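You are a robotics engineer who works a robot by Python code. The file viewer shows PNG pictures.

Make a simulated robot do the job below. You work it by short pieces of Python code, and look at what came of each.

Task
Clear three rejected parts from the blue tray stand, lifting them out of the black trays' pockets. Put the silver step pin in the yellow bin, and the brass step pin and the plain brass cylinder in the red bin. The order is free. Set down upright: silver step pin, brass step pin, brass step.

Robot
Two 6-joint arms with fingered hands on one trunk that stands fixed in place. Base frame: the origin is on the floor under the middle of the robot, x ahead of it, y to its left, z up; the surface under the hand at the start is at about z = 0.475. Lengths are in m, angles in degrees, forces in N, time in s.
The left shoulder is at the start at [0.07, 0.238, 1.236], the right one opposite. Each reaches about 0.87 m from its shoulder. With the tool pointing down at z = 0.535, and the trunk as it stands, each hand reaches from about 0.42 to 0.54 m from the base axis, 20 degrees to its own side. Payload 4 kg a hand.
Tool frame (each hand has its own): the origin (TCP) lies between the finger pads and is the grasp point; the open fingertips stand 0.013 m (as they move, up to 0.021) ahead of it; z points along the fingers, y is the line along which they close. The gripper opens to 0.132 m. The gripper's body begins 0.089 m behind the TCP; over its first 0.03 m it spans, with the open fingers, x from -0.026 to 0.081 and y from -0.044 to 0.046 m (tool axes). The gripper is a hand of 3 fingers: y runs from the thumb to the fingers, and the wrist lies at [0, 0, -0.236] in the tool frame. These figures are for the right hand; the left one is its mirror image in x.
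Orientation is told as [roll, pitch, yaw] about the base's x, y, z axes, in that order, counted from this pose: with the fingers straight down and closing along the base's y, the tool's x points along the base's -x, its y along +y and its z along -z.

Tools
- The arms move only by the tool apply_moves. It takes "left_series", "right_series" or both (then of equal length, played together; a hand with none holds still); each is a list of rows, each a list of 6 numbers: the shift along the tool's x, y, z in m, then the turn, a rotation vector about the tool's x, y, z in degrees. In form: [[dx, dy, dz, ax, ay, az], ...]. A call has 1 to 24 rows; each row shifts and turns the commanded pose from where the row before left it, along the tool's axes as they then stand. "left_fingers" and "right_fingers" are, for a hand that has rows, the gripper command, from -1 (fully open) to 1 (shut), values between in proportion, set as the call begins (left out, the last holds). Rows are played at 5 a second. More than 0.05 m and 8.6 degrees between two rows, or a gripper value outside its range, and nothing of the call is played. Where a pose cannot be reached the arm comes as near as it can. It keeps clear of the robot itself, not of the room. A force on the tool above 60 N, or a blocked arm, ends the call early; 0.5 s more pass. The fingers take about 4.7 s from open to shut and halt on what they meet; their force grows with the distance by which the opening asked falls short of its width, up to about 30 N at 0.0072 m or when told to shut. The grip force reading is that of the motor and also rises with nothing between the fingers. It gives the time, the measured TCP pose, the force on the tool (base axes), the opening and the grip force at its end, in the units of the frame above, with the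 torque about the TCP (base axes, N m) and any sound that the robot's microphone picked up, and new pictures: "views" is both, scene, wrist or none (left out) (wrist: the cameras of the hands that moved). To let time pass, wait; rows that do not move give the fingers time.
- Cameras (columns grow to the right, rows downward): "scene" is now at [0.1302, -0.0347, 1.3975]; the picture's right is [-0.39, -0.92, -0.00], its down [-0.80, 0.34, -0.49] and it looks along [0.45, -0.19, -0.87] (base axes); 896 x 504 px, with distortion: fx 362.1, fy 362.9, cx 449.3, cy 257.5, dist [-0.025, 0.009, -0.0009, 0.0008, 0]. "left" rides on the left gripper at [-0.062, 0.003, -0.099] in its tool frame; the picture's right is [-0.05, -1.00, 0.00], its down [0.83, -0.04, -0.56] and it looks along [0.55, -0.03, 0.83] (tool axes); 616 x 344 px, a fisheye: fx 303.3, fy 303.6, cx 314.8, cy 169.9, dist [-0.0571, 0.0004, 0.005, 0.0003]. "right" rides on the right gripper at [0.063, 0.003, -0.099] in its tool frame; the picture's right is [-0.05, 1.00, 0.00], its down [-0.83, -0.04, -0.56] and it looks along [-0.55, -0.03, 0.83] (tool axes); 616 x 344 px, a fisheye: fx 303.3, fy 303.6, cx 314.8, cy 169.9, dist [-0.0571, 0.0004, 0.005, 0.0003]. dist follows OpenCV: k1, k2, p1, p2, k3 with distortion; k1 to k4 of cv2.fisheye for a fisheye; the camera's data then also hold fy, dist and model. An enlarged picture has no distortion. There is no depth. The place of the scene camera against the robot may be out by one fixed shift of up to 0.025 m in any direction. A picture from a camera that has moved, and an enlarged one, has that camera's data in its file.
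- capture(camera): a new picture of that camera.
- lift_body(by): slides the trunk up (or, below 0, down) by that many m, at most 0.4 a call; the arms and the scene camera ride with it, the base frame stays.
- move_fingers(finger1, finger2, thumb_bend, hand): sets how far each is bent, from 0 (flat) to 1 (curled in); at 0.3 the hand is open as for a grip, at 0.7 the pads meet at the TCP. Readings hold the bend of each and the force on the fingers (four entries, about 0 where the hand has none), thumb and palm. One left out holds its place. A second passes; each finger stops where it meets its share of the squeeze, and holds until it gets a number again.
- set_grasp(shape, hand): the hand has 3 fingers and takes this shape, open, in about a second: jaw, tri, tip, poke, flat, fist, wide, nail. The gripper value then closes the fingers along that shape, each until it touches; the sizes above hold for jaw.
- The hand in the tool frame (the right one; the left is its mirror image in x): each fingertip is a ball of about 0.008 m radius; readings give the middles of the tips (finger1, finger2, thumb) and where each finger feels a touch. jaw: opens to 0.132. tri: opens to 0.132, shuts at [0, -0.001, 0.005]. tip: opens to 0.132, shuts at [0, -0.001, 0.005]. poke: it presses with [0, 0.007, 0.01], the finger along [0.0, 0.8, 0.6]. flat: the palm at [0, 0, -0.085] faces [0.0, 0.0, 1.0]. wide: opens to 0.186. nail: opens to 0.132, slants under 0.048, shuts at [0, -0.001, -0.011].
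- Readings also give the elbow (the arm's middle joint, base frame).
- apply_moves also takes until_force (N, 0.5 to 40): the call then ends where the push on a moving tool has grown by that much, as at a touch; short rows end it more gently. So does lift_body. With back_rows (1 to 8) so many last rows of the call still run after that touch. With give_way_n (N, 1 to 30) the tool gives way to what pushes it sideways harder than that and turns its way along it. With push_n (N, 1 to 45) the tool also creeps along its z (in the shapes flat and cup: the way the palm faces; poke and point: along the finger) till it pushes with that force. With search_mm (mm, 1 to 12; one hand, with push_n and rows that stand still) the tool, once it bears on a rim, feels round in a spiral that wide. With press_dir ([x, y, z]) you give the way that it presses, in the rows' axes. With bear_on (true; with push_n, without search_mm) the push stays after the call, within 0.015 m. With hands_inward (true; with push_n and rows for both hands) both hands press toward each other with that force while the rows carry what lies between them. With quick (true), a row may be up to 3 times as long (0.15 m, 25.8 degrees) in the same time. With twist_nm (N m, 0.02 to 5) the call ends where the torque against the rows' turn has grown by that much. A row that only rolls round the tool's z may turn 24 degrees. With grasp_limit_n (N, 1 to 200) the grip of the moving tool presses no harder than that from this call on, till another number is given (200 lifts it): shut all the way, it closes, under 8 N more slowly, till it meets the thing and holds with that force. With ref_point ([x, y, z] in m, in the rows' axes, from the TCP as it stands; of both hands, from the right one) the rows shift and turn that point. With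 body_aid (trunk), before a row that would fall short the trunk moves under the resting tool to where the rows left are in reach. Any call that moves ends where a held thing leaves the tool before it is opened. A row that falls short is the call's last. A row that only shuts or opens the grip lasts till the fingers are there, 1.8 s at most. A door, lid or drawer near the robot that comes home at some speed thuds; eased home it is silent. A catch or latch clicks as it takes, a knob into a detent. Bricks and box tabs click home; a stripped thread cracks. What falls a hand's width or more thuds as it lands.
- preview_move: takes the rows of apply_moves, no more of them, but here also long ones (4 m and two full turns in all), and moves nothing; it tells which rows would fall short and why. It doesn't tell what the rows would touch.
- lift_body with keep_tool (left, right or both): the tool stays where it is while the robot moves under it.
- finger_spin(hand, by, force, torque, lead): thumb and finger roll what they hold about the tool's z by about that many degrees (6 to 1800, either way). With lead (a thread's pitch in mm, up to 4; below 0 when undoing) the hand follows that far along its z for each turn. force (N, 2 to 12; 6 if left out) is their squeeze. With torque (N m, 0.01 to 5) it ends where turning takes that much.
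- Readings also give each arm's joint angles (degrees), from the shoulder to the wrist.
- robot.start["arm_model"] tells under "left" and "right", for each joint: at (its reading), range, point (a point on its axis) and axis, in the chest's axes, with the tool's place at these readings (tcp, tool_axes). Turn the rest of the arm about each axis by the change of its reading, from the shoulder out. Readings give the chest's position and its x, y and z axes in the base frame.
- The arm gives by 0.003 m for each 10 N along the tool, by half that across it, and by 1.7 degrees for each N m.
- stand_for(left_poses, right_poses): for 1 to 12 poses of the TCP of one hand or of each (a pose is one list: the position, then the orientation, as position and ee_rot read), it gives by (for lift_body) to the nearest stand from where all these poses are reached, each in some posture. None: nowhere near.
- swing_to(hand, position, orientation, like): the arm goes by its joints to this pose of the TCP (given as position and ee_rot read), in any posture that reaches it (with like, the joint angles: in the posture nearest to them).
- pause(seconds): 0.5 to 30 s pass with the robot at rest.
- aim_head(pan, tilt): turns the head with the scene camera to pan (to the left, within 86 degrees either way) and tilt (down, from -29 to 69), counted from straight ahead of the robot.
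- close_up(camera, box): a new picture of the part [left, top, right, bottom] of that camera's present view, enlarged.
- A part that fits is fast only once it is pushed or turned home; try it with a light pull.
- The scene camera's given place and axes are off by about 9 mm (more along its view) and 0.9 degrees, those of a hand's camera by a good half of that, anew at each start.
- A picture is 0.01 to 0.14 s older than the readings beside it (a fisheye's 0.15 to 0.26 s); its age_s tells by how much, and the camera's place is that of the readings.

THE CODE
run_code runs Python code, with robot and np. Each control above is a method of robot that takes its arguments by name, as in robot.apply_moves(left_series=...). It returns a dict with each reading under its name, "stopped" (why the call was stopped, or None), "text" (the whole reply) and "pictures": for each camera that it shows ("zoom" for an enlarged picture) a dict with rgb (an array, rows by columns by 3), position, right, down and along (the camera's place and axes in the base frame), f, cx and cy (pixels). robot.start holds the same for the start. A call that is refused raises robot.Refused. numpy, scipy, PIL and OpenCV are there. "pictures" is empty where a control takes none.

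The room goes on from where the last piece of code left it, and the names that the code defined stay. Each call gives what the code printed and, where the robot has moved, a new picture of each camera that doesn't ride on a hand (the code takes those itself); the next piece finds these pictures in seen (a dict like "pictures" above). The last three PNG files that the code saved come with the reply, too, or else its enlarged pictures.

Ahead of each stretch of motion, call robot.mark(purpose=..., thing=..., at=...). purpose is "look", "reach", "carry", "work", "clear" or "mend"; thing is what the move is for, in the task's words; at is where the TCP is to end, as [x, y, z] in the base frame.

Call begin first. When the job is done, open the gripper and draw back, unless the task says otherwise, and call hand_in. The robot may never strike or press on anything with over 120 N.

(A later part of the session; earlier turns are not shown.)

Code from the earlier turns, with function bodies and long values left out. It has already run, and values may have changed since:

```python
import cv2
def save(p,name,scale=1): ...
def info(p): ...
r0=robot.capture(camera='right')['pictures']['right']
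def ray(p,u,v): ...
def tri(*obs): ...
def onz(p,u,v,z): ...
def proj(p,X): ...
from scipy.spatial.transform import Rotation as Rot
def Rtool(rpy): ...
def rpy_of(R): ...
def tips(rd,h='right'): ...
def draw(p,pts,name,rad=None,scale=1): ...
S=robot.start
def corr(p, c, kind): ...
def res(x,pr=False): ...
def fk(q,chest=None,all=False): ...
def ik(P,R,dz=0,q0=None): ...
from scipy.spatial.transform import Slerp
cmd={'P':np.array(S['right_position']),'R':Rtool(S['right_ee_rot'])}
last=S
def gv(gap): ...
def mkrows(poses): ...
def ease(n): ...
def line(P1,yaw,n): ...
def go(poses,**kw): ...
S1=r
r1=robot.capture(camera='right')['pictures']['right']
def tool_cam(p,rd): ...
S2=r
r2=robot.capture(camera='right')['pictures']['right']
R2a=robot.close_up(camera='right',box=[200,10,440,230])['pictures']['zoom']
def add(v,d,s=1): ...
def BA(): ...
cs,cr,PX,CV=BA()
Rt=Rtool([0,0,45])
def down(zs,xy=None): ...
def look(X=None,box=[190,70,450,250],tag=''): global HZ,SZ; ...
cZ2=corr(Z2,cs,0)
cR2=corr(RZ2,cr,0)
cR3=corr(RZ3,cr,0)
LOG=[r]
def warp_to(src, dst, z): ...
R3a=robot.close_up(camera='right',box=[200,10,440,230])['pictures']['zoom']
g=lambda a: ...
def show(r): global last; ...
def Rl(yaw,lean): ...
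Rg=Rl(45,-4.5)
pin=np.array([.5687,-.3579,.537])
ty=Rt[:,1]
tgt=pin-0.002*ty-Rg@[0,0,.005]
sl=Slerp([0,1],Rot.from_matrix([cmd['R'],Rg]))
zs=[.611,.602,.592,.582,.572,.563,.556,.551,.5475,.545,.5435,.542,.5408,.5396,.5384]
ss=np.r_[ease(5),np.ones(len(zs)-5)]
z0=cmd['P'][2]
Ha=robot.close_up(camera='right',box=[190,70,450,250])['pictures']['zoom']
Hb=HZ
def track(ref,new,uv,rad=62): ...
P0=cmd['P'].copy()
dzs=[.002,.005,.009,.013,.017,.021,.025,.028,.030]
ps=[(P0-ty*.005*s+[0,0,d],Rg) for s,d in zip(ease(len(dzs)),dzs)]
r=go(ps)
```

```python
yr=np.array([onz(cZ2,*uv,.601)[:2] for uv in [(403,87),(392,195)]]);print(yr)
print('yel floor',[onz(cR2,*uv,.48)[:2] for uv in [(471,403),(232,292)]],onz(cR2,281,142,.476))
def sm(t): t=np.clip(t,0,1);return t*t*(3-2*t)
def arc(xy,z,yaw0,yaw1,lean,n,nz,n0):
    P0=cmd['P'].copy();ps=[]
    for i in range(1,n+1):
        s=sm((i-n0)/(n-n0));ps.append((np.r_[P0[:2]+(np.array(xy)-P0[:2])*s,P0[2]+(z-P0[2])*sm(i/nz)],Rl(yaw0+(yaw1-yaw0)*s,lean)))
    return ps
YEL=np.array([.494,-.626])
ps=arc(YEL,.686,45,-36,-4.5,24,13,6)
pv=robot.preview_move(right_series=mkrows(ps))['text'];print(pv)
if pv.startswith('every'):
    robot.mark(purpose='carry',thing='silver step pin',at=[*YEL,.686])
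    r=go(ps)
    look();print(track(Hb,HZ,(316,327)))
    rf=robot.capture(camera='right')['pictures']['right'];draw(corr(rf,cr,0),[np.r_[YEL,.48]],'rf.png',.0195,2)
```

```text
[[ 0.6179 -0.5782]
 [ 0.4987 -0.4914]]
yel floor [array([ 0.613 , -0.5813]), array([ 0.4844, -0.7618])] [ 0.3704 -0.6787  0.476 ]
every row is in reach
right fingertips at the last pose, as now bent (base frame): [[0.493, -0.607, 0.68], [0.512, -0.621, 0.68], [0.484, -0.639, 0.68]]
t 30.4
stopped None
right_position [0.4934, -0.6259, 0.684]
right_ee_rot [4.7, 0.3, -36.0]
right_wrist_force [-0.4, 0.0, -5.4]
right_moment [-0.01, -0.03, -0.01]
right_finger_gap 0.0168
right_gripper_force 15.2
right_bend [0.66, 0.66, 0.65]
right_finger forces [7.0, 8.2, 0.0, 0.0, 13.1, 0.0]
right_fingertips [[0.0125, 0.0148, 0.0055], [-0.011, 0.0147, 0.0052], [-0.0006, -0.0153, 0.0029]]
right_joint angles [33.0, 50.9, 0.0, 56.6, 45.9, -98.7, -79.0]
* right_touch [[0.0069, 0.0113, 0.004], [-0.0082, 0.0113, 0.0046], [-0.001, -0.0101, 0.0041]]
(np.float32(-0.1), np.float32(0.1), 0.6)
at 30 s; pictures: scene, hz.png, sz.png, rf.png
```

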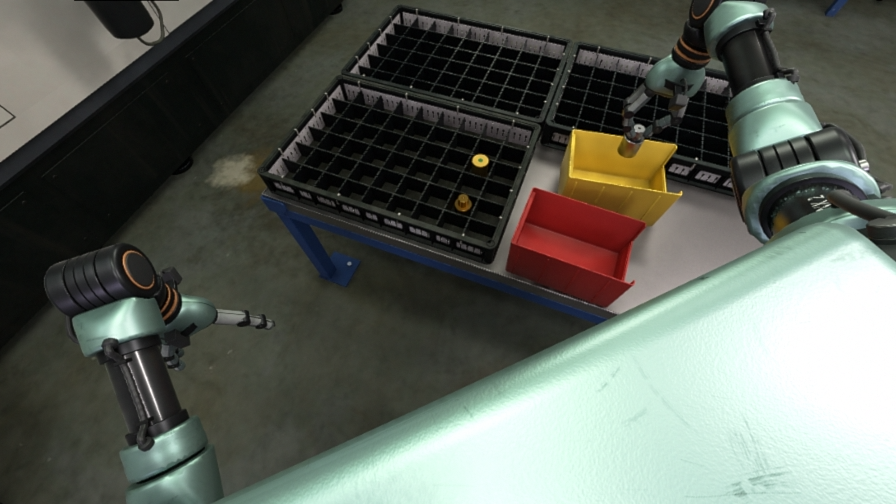

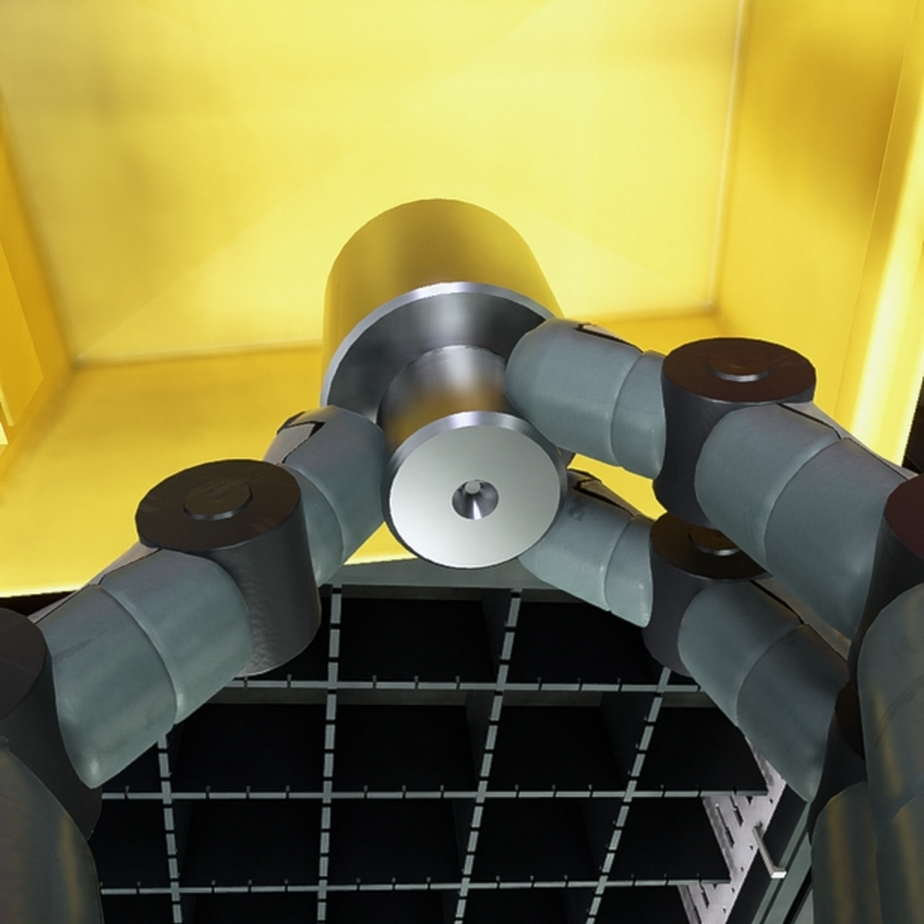

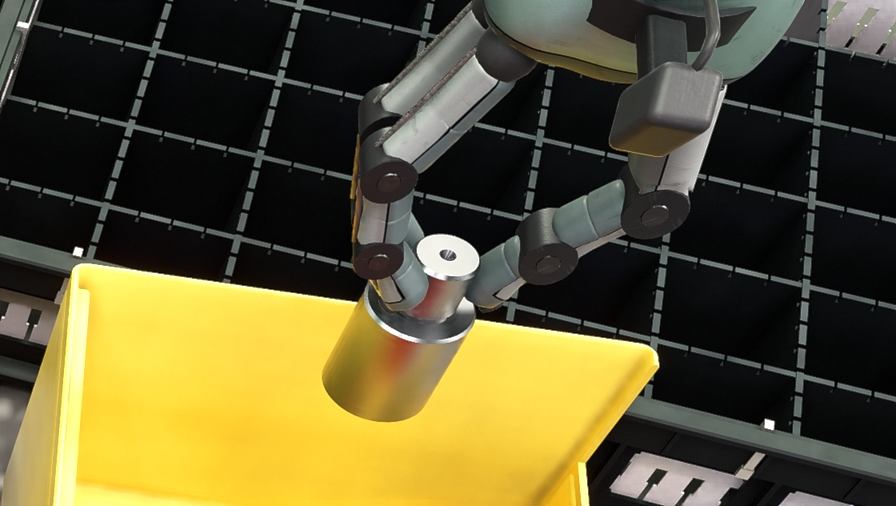

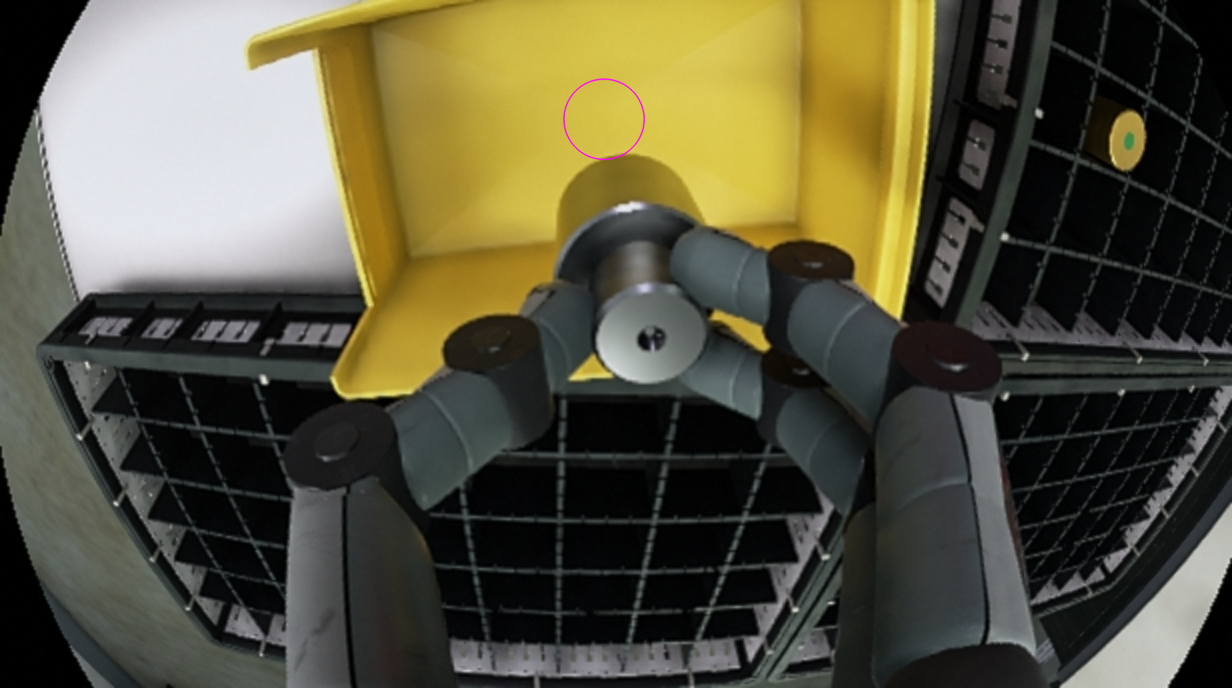

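```python
ps1=down([.683,.673,.658,.640,.620,.600,.583,.569,.559,.553])
ps2=down([.550,.5475,.5455,.544,.5425,.541,.5395,.538,.5365,.535,.5335,.532])
pv=robot.preview_move(right_series=mkrows(ps1+ps2))['text'];print(pv)
if pv.startswith('every'):
    robot.mark(purpose='carry',thing='silver step pin',at=[*YEL,.539])
    r=go(ps1)
    if not r['stopped'] and r['right_wrist_force'][2]<-3:
        r=go(ps2,until_force=3.5)
        if r['stopped']: cmd['P'][:2]=ps2[-1][0][:2];cmd['R']=ps2[-1][1]
    look();print(track(Hb,HZ,(316,327)))
```

```text
every row is in reach
right fingertips at the last pose, as now bent (base frame): [[0.493, -0.606, 0.526], [0.513, -0.62, 0.526], [0.485, -0.638, 0.526]]
t 32.9
stopped None
right_position [0.4943, -0.6257, 0.5514]
right_ee_rot [4.7, 0.4, -36.0]
right_wrist_force [0.3, -1.0, -4.9]
right_moment [-0.06, 0.04, -0.03]
right_finger_gap 0.0168
right_gripper_force 15.6
right_bend [0.66, 0.66, 0.65]
right_finger forces [7.1, 8.1, 0.0, 0.0, 13.1, 0.1]
right_fingertips [[0.0125, 0.0148, 0.0055], [-0.011, 0.0147, 0.0052], [-0.0006, -0.0153, 0.0029]]
right_joint angles [38.9, 41.3, 0.0, 29.4, 36.4, -78.6, -90.9]
* right_touch [[0.0078, 0.0113, 0.0039], [-0.0079, 0.0107, 0.0049], [-0.0013, -0.011, 0.0038]]
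t 35.1
stopped stopped in row 9 (right hand): the force on the tool changed by as much as was asked; the commanded pose now lies on the row's line, as far along as the tool got
right_position [0.4934, -0.6248, 0.5394]
right_ee_rot [4.5, 0.3, -36.0]
right_wrist_force [-0.2, -0.1, -2.3]
right_moment [-0.01, 0.03, 0.06]
right_finger_gap 0.0171
right_gripper_force 16.1
right_bend [0.66, 0.66, 0.65]
right_finger forces [6.9, 8.6, 0.0, 0.0, 13.1, 0.0]
right_fingertips [[0.0125, 0.0148, 0.0055], [-0.011, 0.0147, 0.0052], [-0.0004, -0.0155, 0.004]]
right_joint angles [42.3, 40.3, 0.0, 22.4, 34.5, -75.0, -93.6]
* right_touch [[0.0068, 0.0109, 0.0032], [-0.0074, 0.0113, 0.0038], [-0.0007, -0.0098, 0.0046]]
(np.float32(-183.2), np.float32(-259.0), 0.7)
at 35 s; pictures: scene, hz.png, sz.png
```

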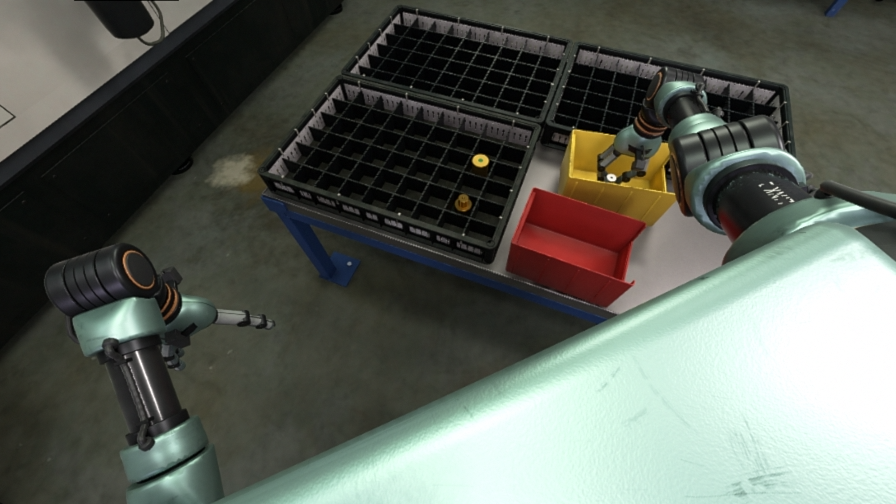

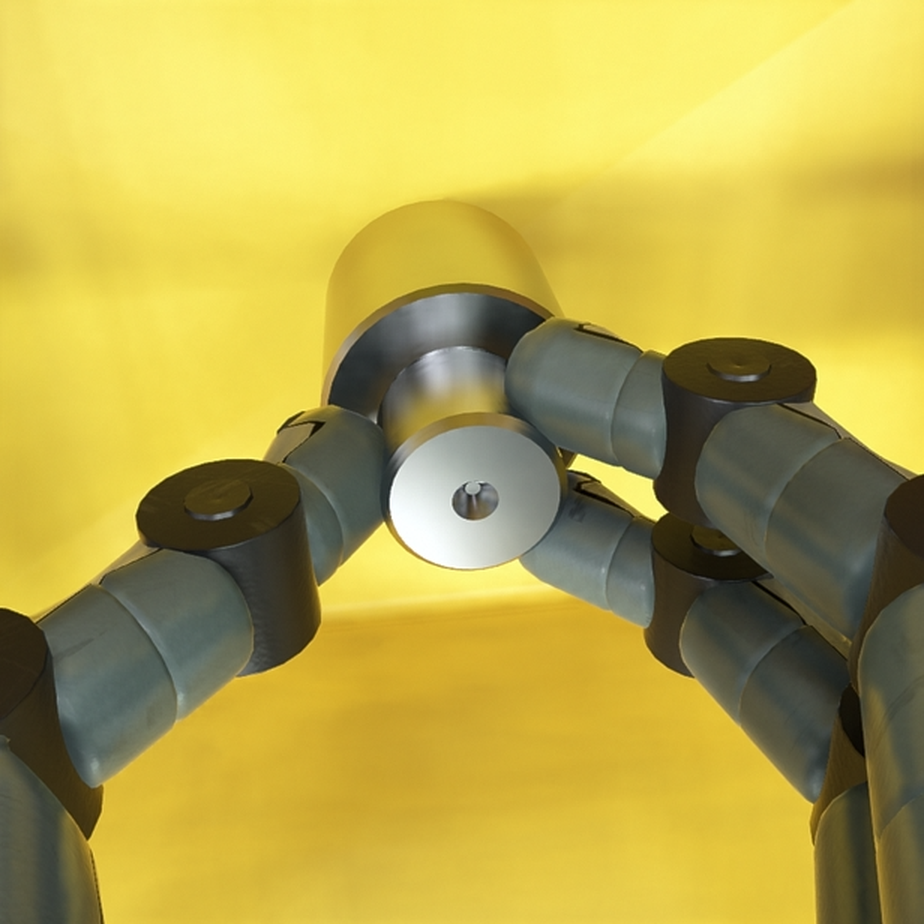

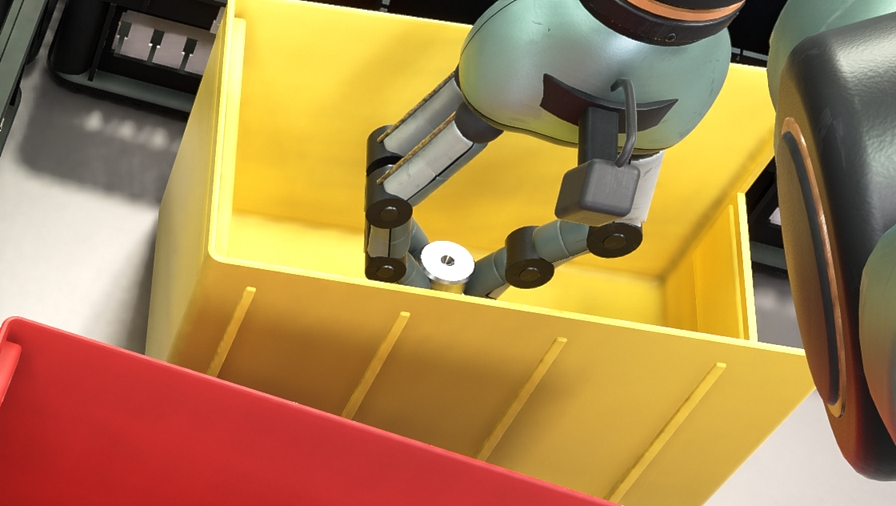

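```python
robot.mark(purpose='clear',thing='silver step pin',at=[*YEL,.64])
z0=cmd['P'][2]
r=go(down([z0,z0,z0,z0,z0+.003,z0+.012,z0+.028,z0+.05,z0+.073,z0+.092,z0+.103]),right_fingers=gv(.030))
rf=robot.capture(camera='right')['pictures']['right'];save(rf,'rf.png',2)
BP=np.array([.5821,-.2809])
Rg=Rl(-45,-4.5);tgt=np.r_[BP,.535]-Rg@[0,0.001,.005];print(tgt)
P0=cmd['P'].copy();n=17;ps=[]
for i in range(1,n+1):
    s=sm(i/15);ps.append((np.r_[P0[:2]+(tgt[:2]-P0[:2])*s,P0[2]+(.585-P0[2])*sm((i-10)/7)],Rl(-36-9*s,-4.5)))
pv=robot.preview_move(right_series=mkrows(ps))['text'];print(pv)
if pv.startswith('every') and not r['stopped']:
    robot.mark(purpose='reach',thing='brass step pin',at=list(tgt))
    r=go(ps)
    look(box=[190,30,450,230])
```

```text
t 38.7
stopped None
right_position [0.4936, -0.6273, 0.6415]
right_ee_rot [4.5, 0.3, -36.0]
right_wrist_force [0.5, -0.3, -0.1]
right_moment [-0.02, -0.01, 0.02]
right_finger_gap 0.0306
right_gripper_force 0.0
right_bend [0.61, 0.61, 0.61]
right_finger forces [0.0, 0.0, 0.0, 0.0, 0.0, 0.0]
right_fingertips [[0.0117, 0.0226, 0.0049], [-0.0124, 0.0226, 0.0057], [0.0001, -0.024, 0.004]]
right_joint angles [32.5, 48.2, 0.0, 51.2, 43.7, -93.2, -81.6]
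[ 0.5811 -0.2819  0.5399]
every row is in reach
right fingertips at the last pose, as now bent (base frame): [[0.589, -0.257, 0.582], [0.606, -0.274, 0.582], [0.565, -0.298, 0.579]]
t 42.9
stopped None
right_position [0.5817, -0.2799, 0.5856]
right_ee_rot [4.6, 0.1, -44.8]
right_wrist_force [-0.9, 0.3, -0.8]
right_moment [0.0, 0.04, -0.02]
right_finger_gap 0.0306
right_gripper_force 0.0
right_bend [0.61, 0.61, 0.61]
right_finger forces [0.0, 0.0, 0.1, 0.0, 0.1, 0.1]
right_fingertips [[0.0117, 0.0226, 0.0049], [-0.0124, 0.0226, 0.0057], [0.0001, -0.024, 0.004]]
right_joint angles [29.4, 7.5, 0.0, 72.8, 10.3, -99.2, -46.8]
at 43 s; pictures: scene, rf.png, hz.png, sz.png
```

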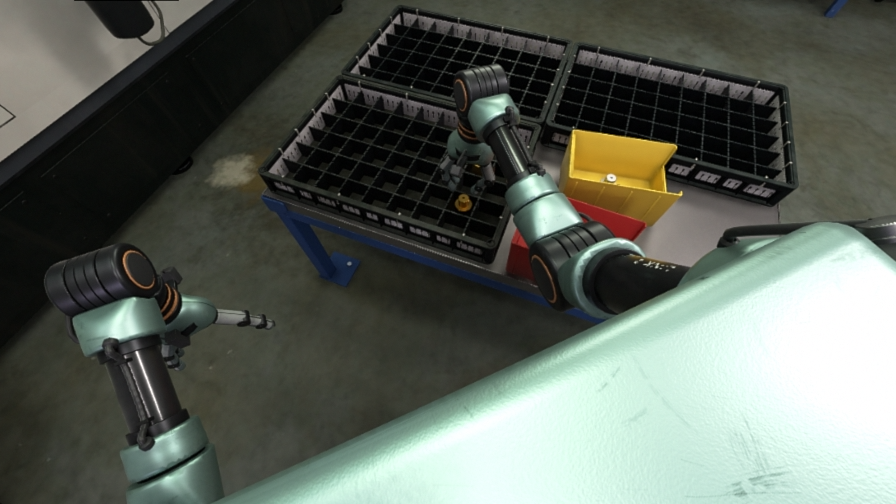

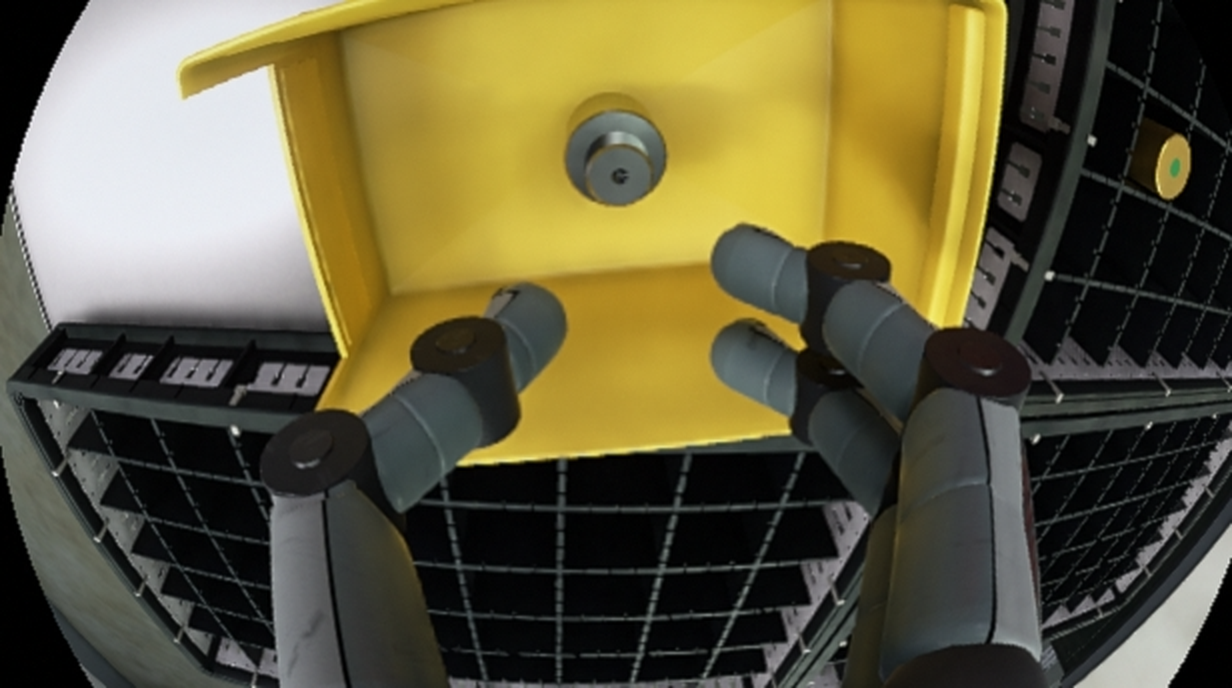

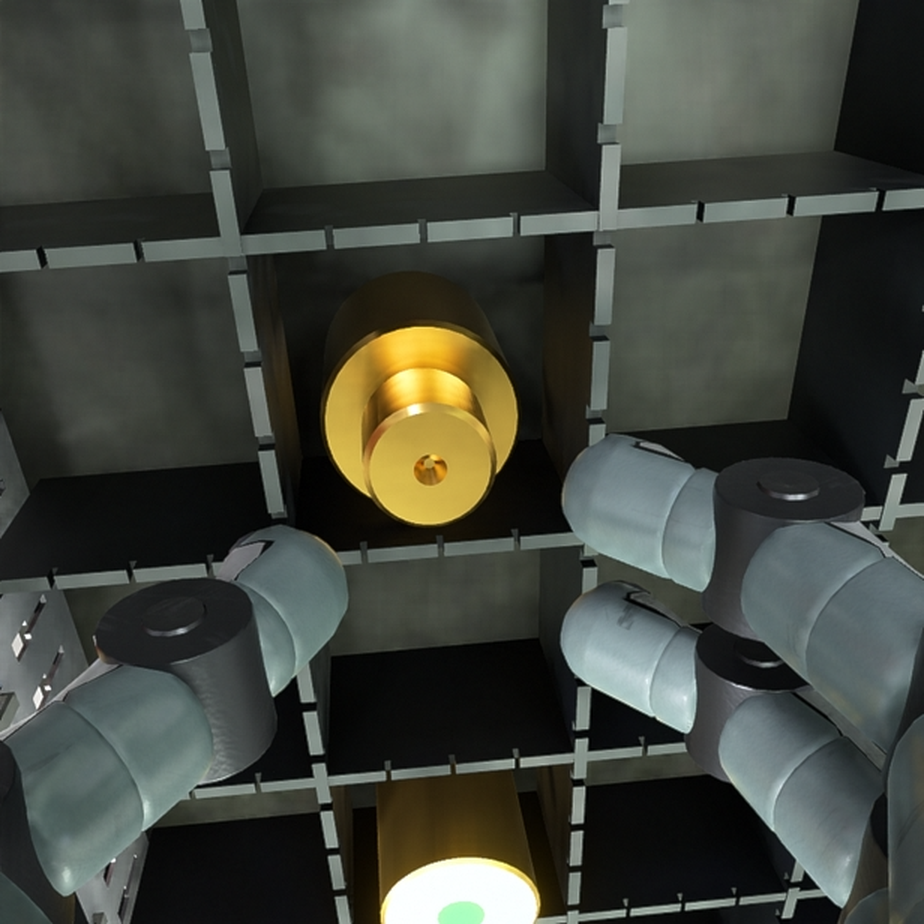

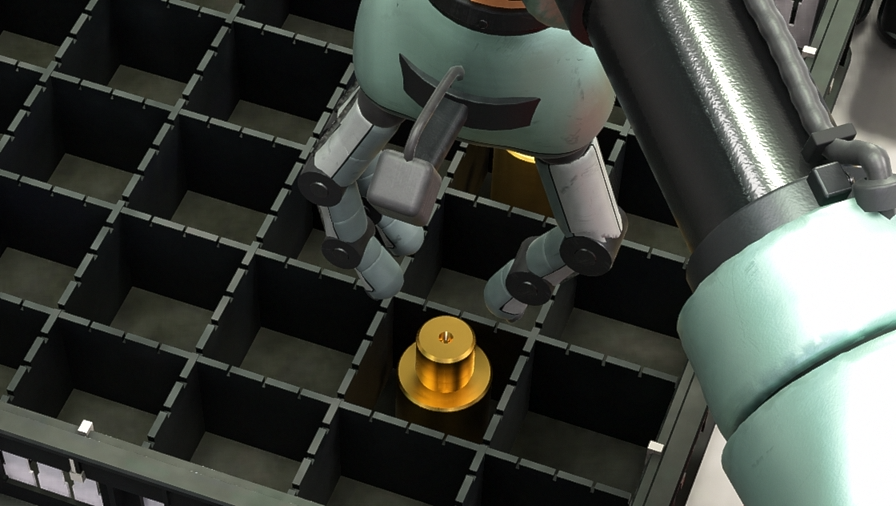

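```python
print(tool_cam(HZ,last)['position'],tool_cam(R2a,S2)['position'])
TCs=[tool_cam(r0,S),tool_cam(r1,S1),tool_cam(r2,S2),tool_cam(HZ,last),tool_cam(R3a,LOG[0])]
TC={k:np.mean([t[k] for t in TCs],0) for k in ('position','right','down','along')};print(TC)
TC['position']=np.array([.063,.0035,-.099])
def relcam(p,R):
    q=dict(p)
    for k in TC: q[k]=R@TC[k]
    return corr(q,cr,0)
Ry=Rtool([0,0,-45])
h=relcam(HZ,Rtool(last['right_ee_rot']))
for z in (.5437,):
    X=onz(h,430.5/1.5,469/1.5,z-.585);print('pin rel',Ry.T@X, X[:2]+last['right_position'][:2],X[:2]+cmd['P'][:2],'dia',np.linalg.norm(onz(h,363/1.5,466/1.5,z-.585)-onz(h,496/1.5,460/1.5,z-.585)))
for nm,uv in [('-y',(266,410)),('+y',(591,385))]: print(nm,Ry.T@(onz(h,uv[0]/1.5,uv[1]/1.5,.53-.585)-X))
h0=relcam(Ha,Rl(45,-4.5));X0=onz(h0,476/1.5,503/1.5,.5437-.539);print('silver at grip',Rt.T@X0,'dia',np.linalg.norm(onz(h0,385/1.5,497/1.5,.0047)-onz(h0,568/1.5,490/1.5,.0047)))
print(tri((corr(HZ,cr,0),430.5/1.5,469/1.5),(corr(SZ,cs,0),446,337)))
```

```text
[ 0.0614  0.0013 -0.0996] [ 0.0628  0.0044 -0.0986]
{'position': array([ 0.0626,  0.0033, -0.0991]), 'right': array([-0.0549,  0.9985, -0.0008]), 'down': array([-0.8301, -0.0461, -0.5557]), 'along': array([-0.5548, -0.0299,  0.8315])}
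pin rel [ 0.0001 -0.0007  0.0413] [ 0.5811 -0.2803] [ 0.5805 -0.2823] dia 0.023162843420921404
-y [ 0.008  -0.0284  0.0137]
+y [0.0076 0.0311 0.0137]
silver at grip [-0.0003  0.0017 -0.0047] dia 0.023025196375071208
(array([ 0.5797, -0.2807,  0.5469]), [0.0011, 0.0011])
at 43 s; pictures: none, as the robot has not moved
```

```python
xy=cmd['P'][:2]-.0013*Ry[:2,1]
robot.mark(purpose='reach',thing='brass step pin',at=[*xy,.539])
ps=down([.581,.573,.565,.558,.552,.548,.5455,.5438,.5424,.5412],xy)
r=go(ps,right_fingers=gv(.027),until_force=2.5)
if r['stopped']: cmd['P'][:2]=xy;cmd['R']=ps[-1][1]
if r['right_position'][2]<.5445:
    r=go(down([.540,.5385,.5385,.5385,.5385,.5385]),right_fingers=gv(.0128))
look();Ha2=HZ
```

```text
t 45.5
stopped None
right_position [0.5802, -0.2821, 0.5416]
right_ee_rot [4.6, 0.1, -44.8]
right_wrist_force [0.1, 0.5, 0.7]
right_moment [0.01, -0.01, 0.0]
right_finger_gap 0.0278
right_gripper_force 0.0
right_bend [0.62, 0.62, 0.62]
right_finger forces [0.0, 0.0, 0.0, 0.1, 0.6, 0.0]
right_fingertips [[0.0123, 0.0205, 0.0052], [-0.0122, 0.0208, 0.0048], [-0.0007, -0.0218, 0.0045]]
right_joint angles [28.8, 7.1, 0.0, 66.0, 9.8, -91.8, -47.8]
* right_touch [None, None, [0.0004, -0.028, 0.0109]]
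t 47.0
stopped None
right_position [0.581, -0.2828, 0.5383]
right_ee_rot [4.6, 0.1, -44.8]
right_wrist_force [-1.2, -0.3, 0.8]
right_moment [-0.02, 0.01, -0.04]
right_finger_gap 0.0182
right_gripper_force 16.7
right_bend [0.66, 0.66, 0.65]
right_finger forces [8.9, 7.4, 0.1, 0.0, 14.9, 0.0]
right_fingertips [[0.0118, 0.0163, 0.0038], [-0.0116, 0.0146, 0.0042], [0.0, -0.0164, 0.0029]]
right_joint angles [28.8, 7.1, 0.0, 65.3, 9.8, -91.2, -48.0]
* right_mean force [-0.78, -0.39, 0.35]
* right_touch [[0.0081, 0.0124, 0.003], [-0.0081, 0.0103, 0.0043], [0.0014, -0.01, 0.0043]]
at 47 s; pictures: scene, hz.png, sz.png
```

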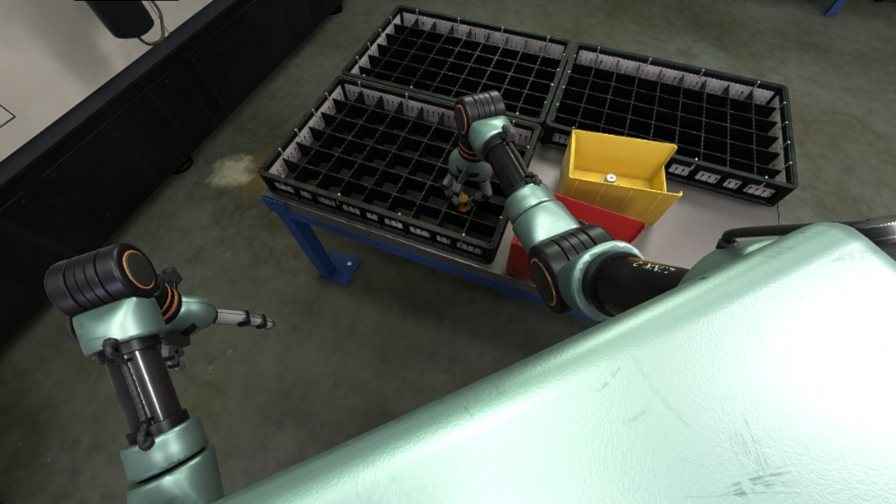

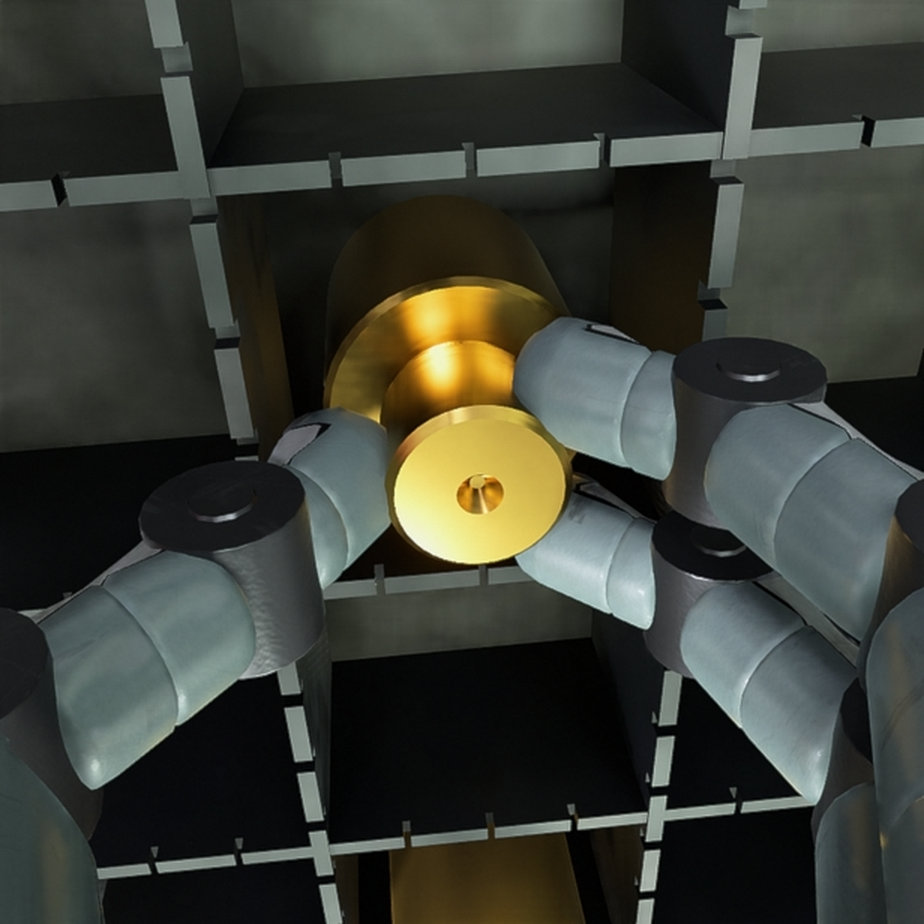

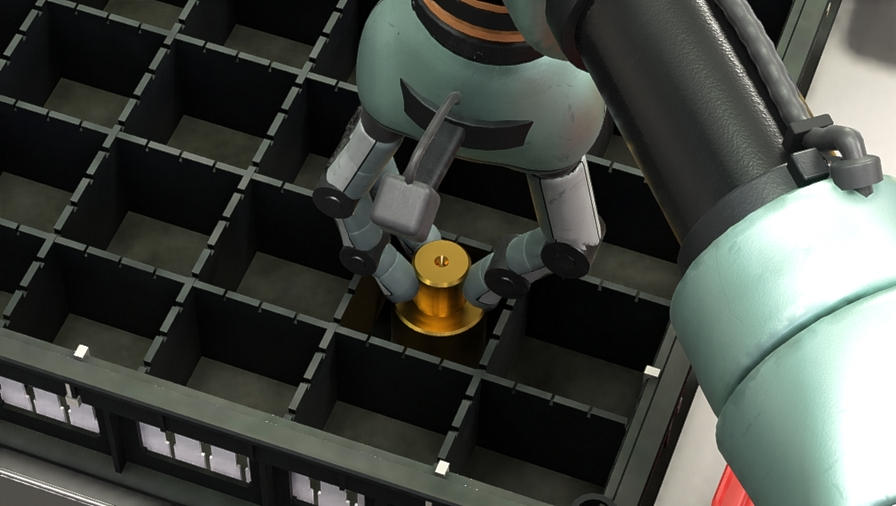

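```python
robot.mark(purpose='carry',thing='brass step pin',at=[*xy,.572])
z0=cmd['P'][2]
r=go(down([z0+d for d in (.001,.002,.0035,.0055,.0085,.0125,.017,.022,.027,.031,.034)]))
look();print(track(Ha2,HZ,(320,324)));Hb2=HZ
```

```text
t 49.6
stopped None
right_position [0.5804, -0.2835, 0.5724]
right_ee_rot [4.7, 0.3, -44.8]
right_wrist_force [-0.5, -0.4, -5.2]
right_moment [-0.04, 0.02, -0.01]
right_finger_gap 0.0172
right_gripper_force 17.5
right_bend [0.66, 0.66, 0.65]
right_finger forces [8.9, 7.7, 0.0, 0.0, 14.6, 0.0]
right_fingertips [[0.0114, 0.0162, 0.0045], [-0.0125, 0.0157, 0.0053], [0.0, -0.0164, 0.0029]]
right_joint angles [29.0, 7.5, 0.0, 71.3, 10.2, -97.3, -47.1]
* right_touch [[0.0078, 0.0126, 0.0039], [-0.0085, 0.0105, 0.0042], [0.0009, -0.0105, 0.0042]]
(np.float32(-0.5), np.float32(-2.2), 0.93)
at 50 s; pictures: scene, hz.png, sz.png
```

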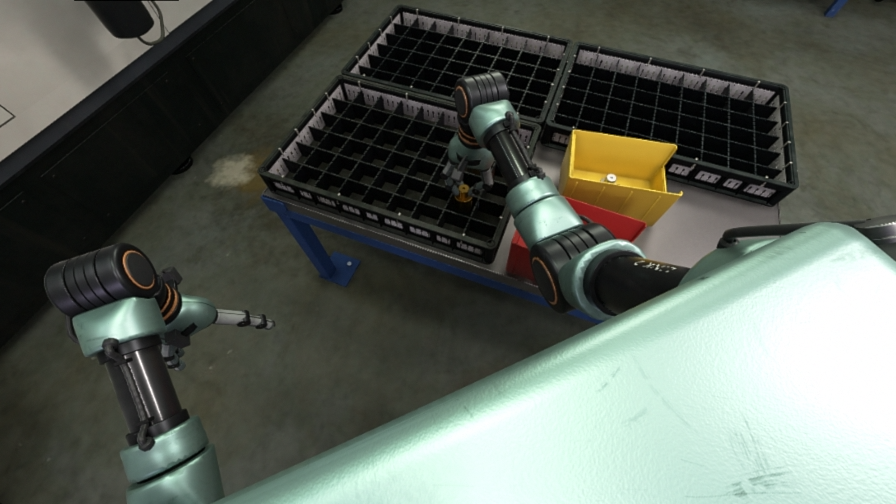

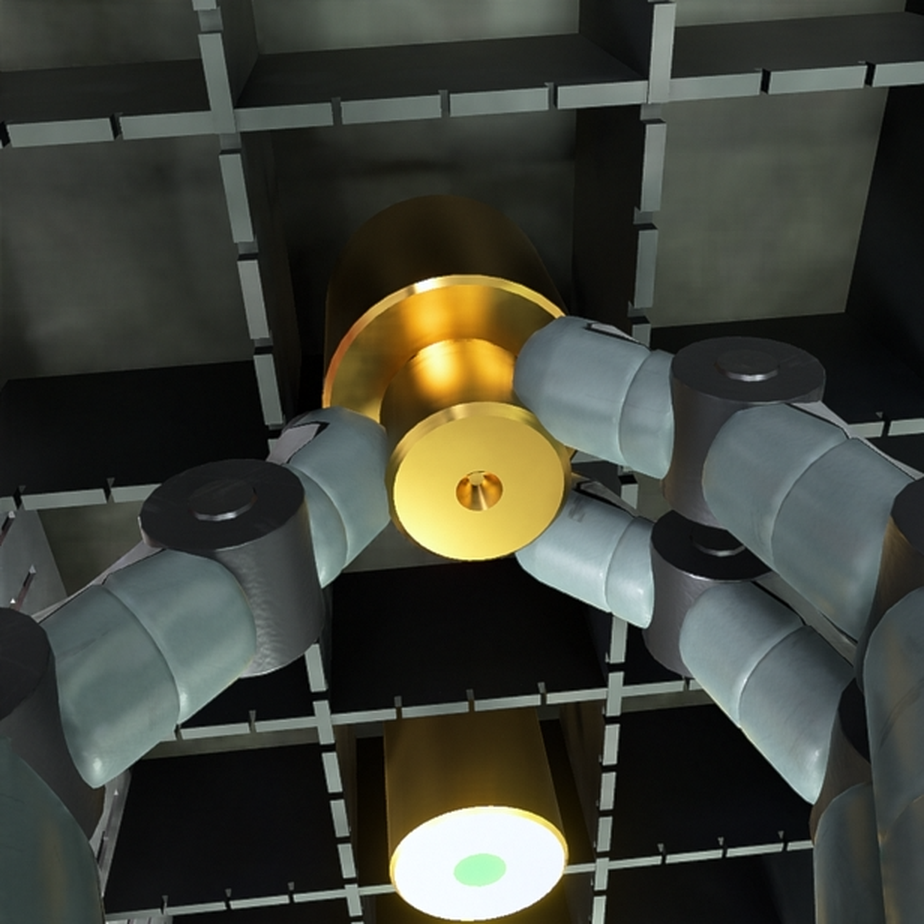

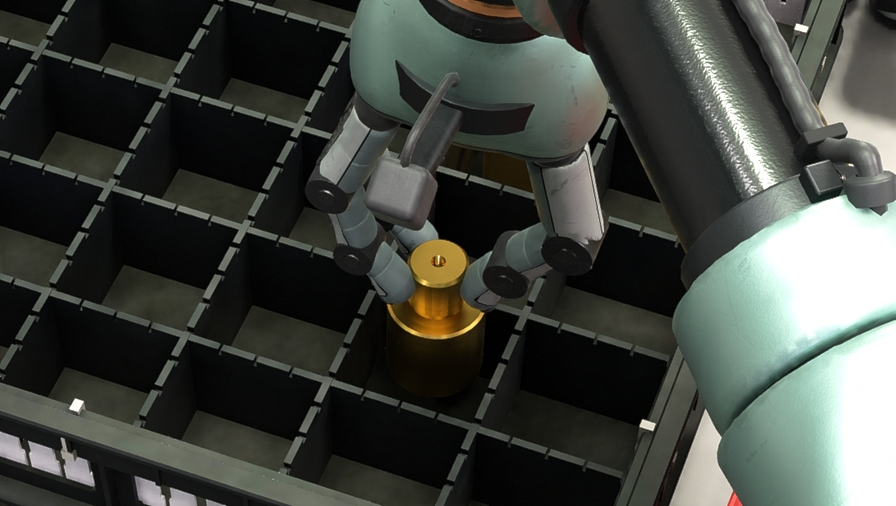

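```python
rfl=np.array([onz(cR3,*uv,.48)[:2] for uv in [(330,394),(459,280),(251,25),(124,203)]]);RC=rfl.mean(0);print(rfl,RC)
Rr=Rtool([0,0,-47])
RED1=RC-.024*Rr[:2,1]+.019*Rr[:2,0];RED2=RC+.028*Rr[:2,1]-.019*Rr[:2,0];print(RED1,RED2)
ps=arc(RED1,.686,-45,-47,-4.5,24,12,6)
pv=robot.preview_move(right_series=mkrows(ps))['text'];print(pv)
if pv.startswith('every'):
    robot.mark(purpose='carry',thing='brass step pin',at=[*RED1,.686])
    r=go(ps)
    look();print(track(Hb2,HZ,(320,322),40))
    rf=robot.capture(camera='right')['pictures']['right'];draw(corr(rf,cr,0),[np.r_[RED1,.48],np.r_[RED2,.48]],'rf.png',.0195,2)
```

```text
[[ 0.4998 -0.4073]
 [ 0.4081 -0.3085]
 [ 0.2482 -0.4588]
 [ 0.3405 -0.5569]] [ 0.3741 -0.4329]
[ 0.3436 -0.4353] [ 0.4076 -0.4277]
right hand would fall short: row 11, 12, 23 (row 11: joint 5 at its end (1 is at the shoulder); short by 0.02 m and 0.0 degrees; the last pose is in reach with the trunk moved by 0.1 m; with body_aid the robot looks for a place from which the rows are in reach)
right fingertips at the last pose, as now bent (base frame): [[0.347, -0.415, 0.682], [0.363, -0.433, 0.682], [0.332, -0.446, 0.681]]
at 50 s; pictures: scene
```

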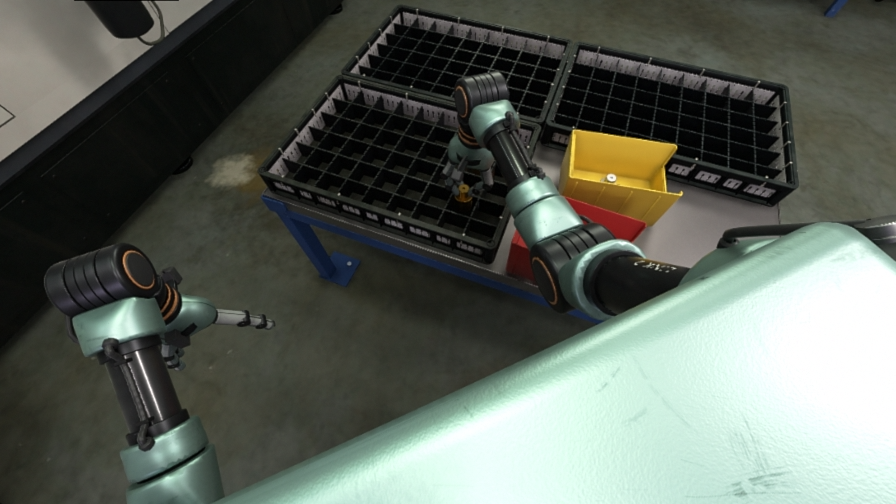

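```python
ps=arc(RED1,cmd['P'][2],-45,-47,-4.5,18,12,0)
pv=robot.preview_move(right_series=mkrows(ps))['text'];print(pv)
if pv.startswith('every'):
    robot.mark(purpose='carry',thing='brass step pin',at=[*RED1,.686])
    by=.686-cmd['P'][2]
    r=robot.lift_body(by=float(by));show(r);cmd['P']=cmd['P']+[0,0,by]
    look();t=track(Hb2,HZ,(320,322),40);print(t)
    if not r['stopped'] and abs(r['right_position'][2]-.686)<.005 and abs(t[1])<4:
        r=go(arc(RED1,.686,-45,-47,-4.5,18,12,0))
        look();print(track(Hb2,HZ,(320,322),40))
        rf=robot.capture(camera='right')['pictures']['right'];draw(corr(rf,cr,0),[np.r_[RED1,.48],np.r_[RED2,.48]],'rf.png',.0195,2)
```

```text
every row is in reach
right fingertips at the last pose, as now bent (base frame): [[0.348, -0.415, 0.568], [0.363, -0.433, 0.568], [0.332, -0.445, 0.568]]
t 51.5
stopped None
right_position [0.5821, -0.2829, 0.6844]
right_ee_rot [4.7, 0.3, -44.8]
right_wrist_force [-0.7, 0.8, -5.0]
right_moment [-0.01, -0.03, 0.01]
right_finger_gap 0.0172
right_gripper_force 18.4
right_bend [0.66, 0.66, 0.65]
right_finger forces [8.9, 7.6, 0.0, 0.0, 14.7, 0.0]
right_fingertips [[0.0114, 0.0162, 0.0045], [-0.0125, 0.0157, 0.0053], [0.0, -0.0164, 0.0029]]
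right_joint angles [28.9, 7.4, 0.0, 71.1, 10.2, -97.1, -47.1]
* right_touch [[0.0082, 0.0126, 0.0037], [-0.0081, 0.0112, 0.0043], [0.0005, -0.0105, 0.0037]]
(np.float32(-0.0), np.float32(0.0), 0.97)
t 55.4
stopped None
right_position [0.3454, -0.4344, 0.6849]
right_ee_rot [4.7, 0.0, -46.8]
right_wrist_force [0.1, -0.1, -4.9]
right_moment [-0.04, 0.0, 0.0]
right_finger_gap 0.017
right_gripper_force 18.1
right_bend [0.66, 0.66, 0.65]
right_finger forces [8.9, 7.5, 0.0, 0.0, 14.4, 0.0]
right_fingertips [[0.0114, 0.0162, 0.0045], [-0.0125, 0.0157, 0.0053], [0.0, -0.0164, 0.0029]]
right_joint angles [-24.8, 63.0, 0.0, 111.1, 58.5, -71.6, -24.5]
* right_touch [[0.008, 0.0114, 0.0029], [-0.0084, 0.0112, 0.0042], [0.0006, -0.0103, 0.0036]]
(np.float32(-0.7), np.float32(-0.2), 0.87)
at 55 s; pictures: scene, hz.png, sz.png, rf.png
```

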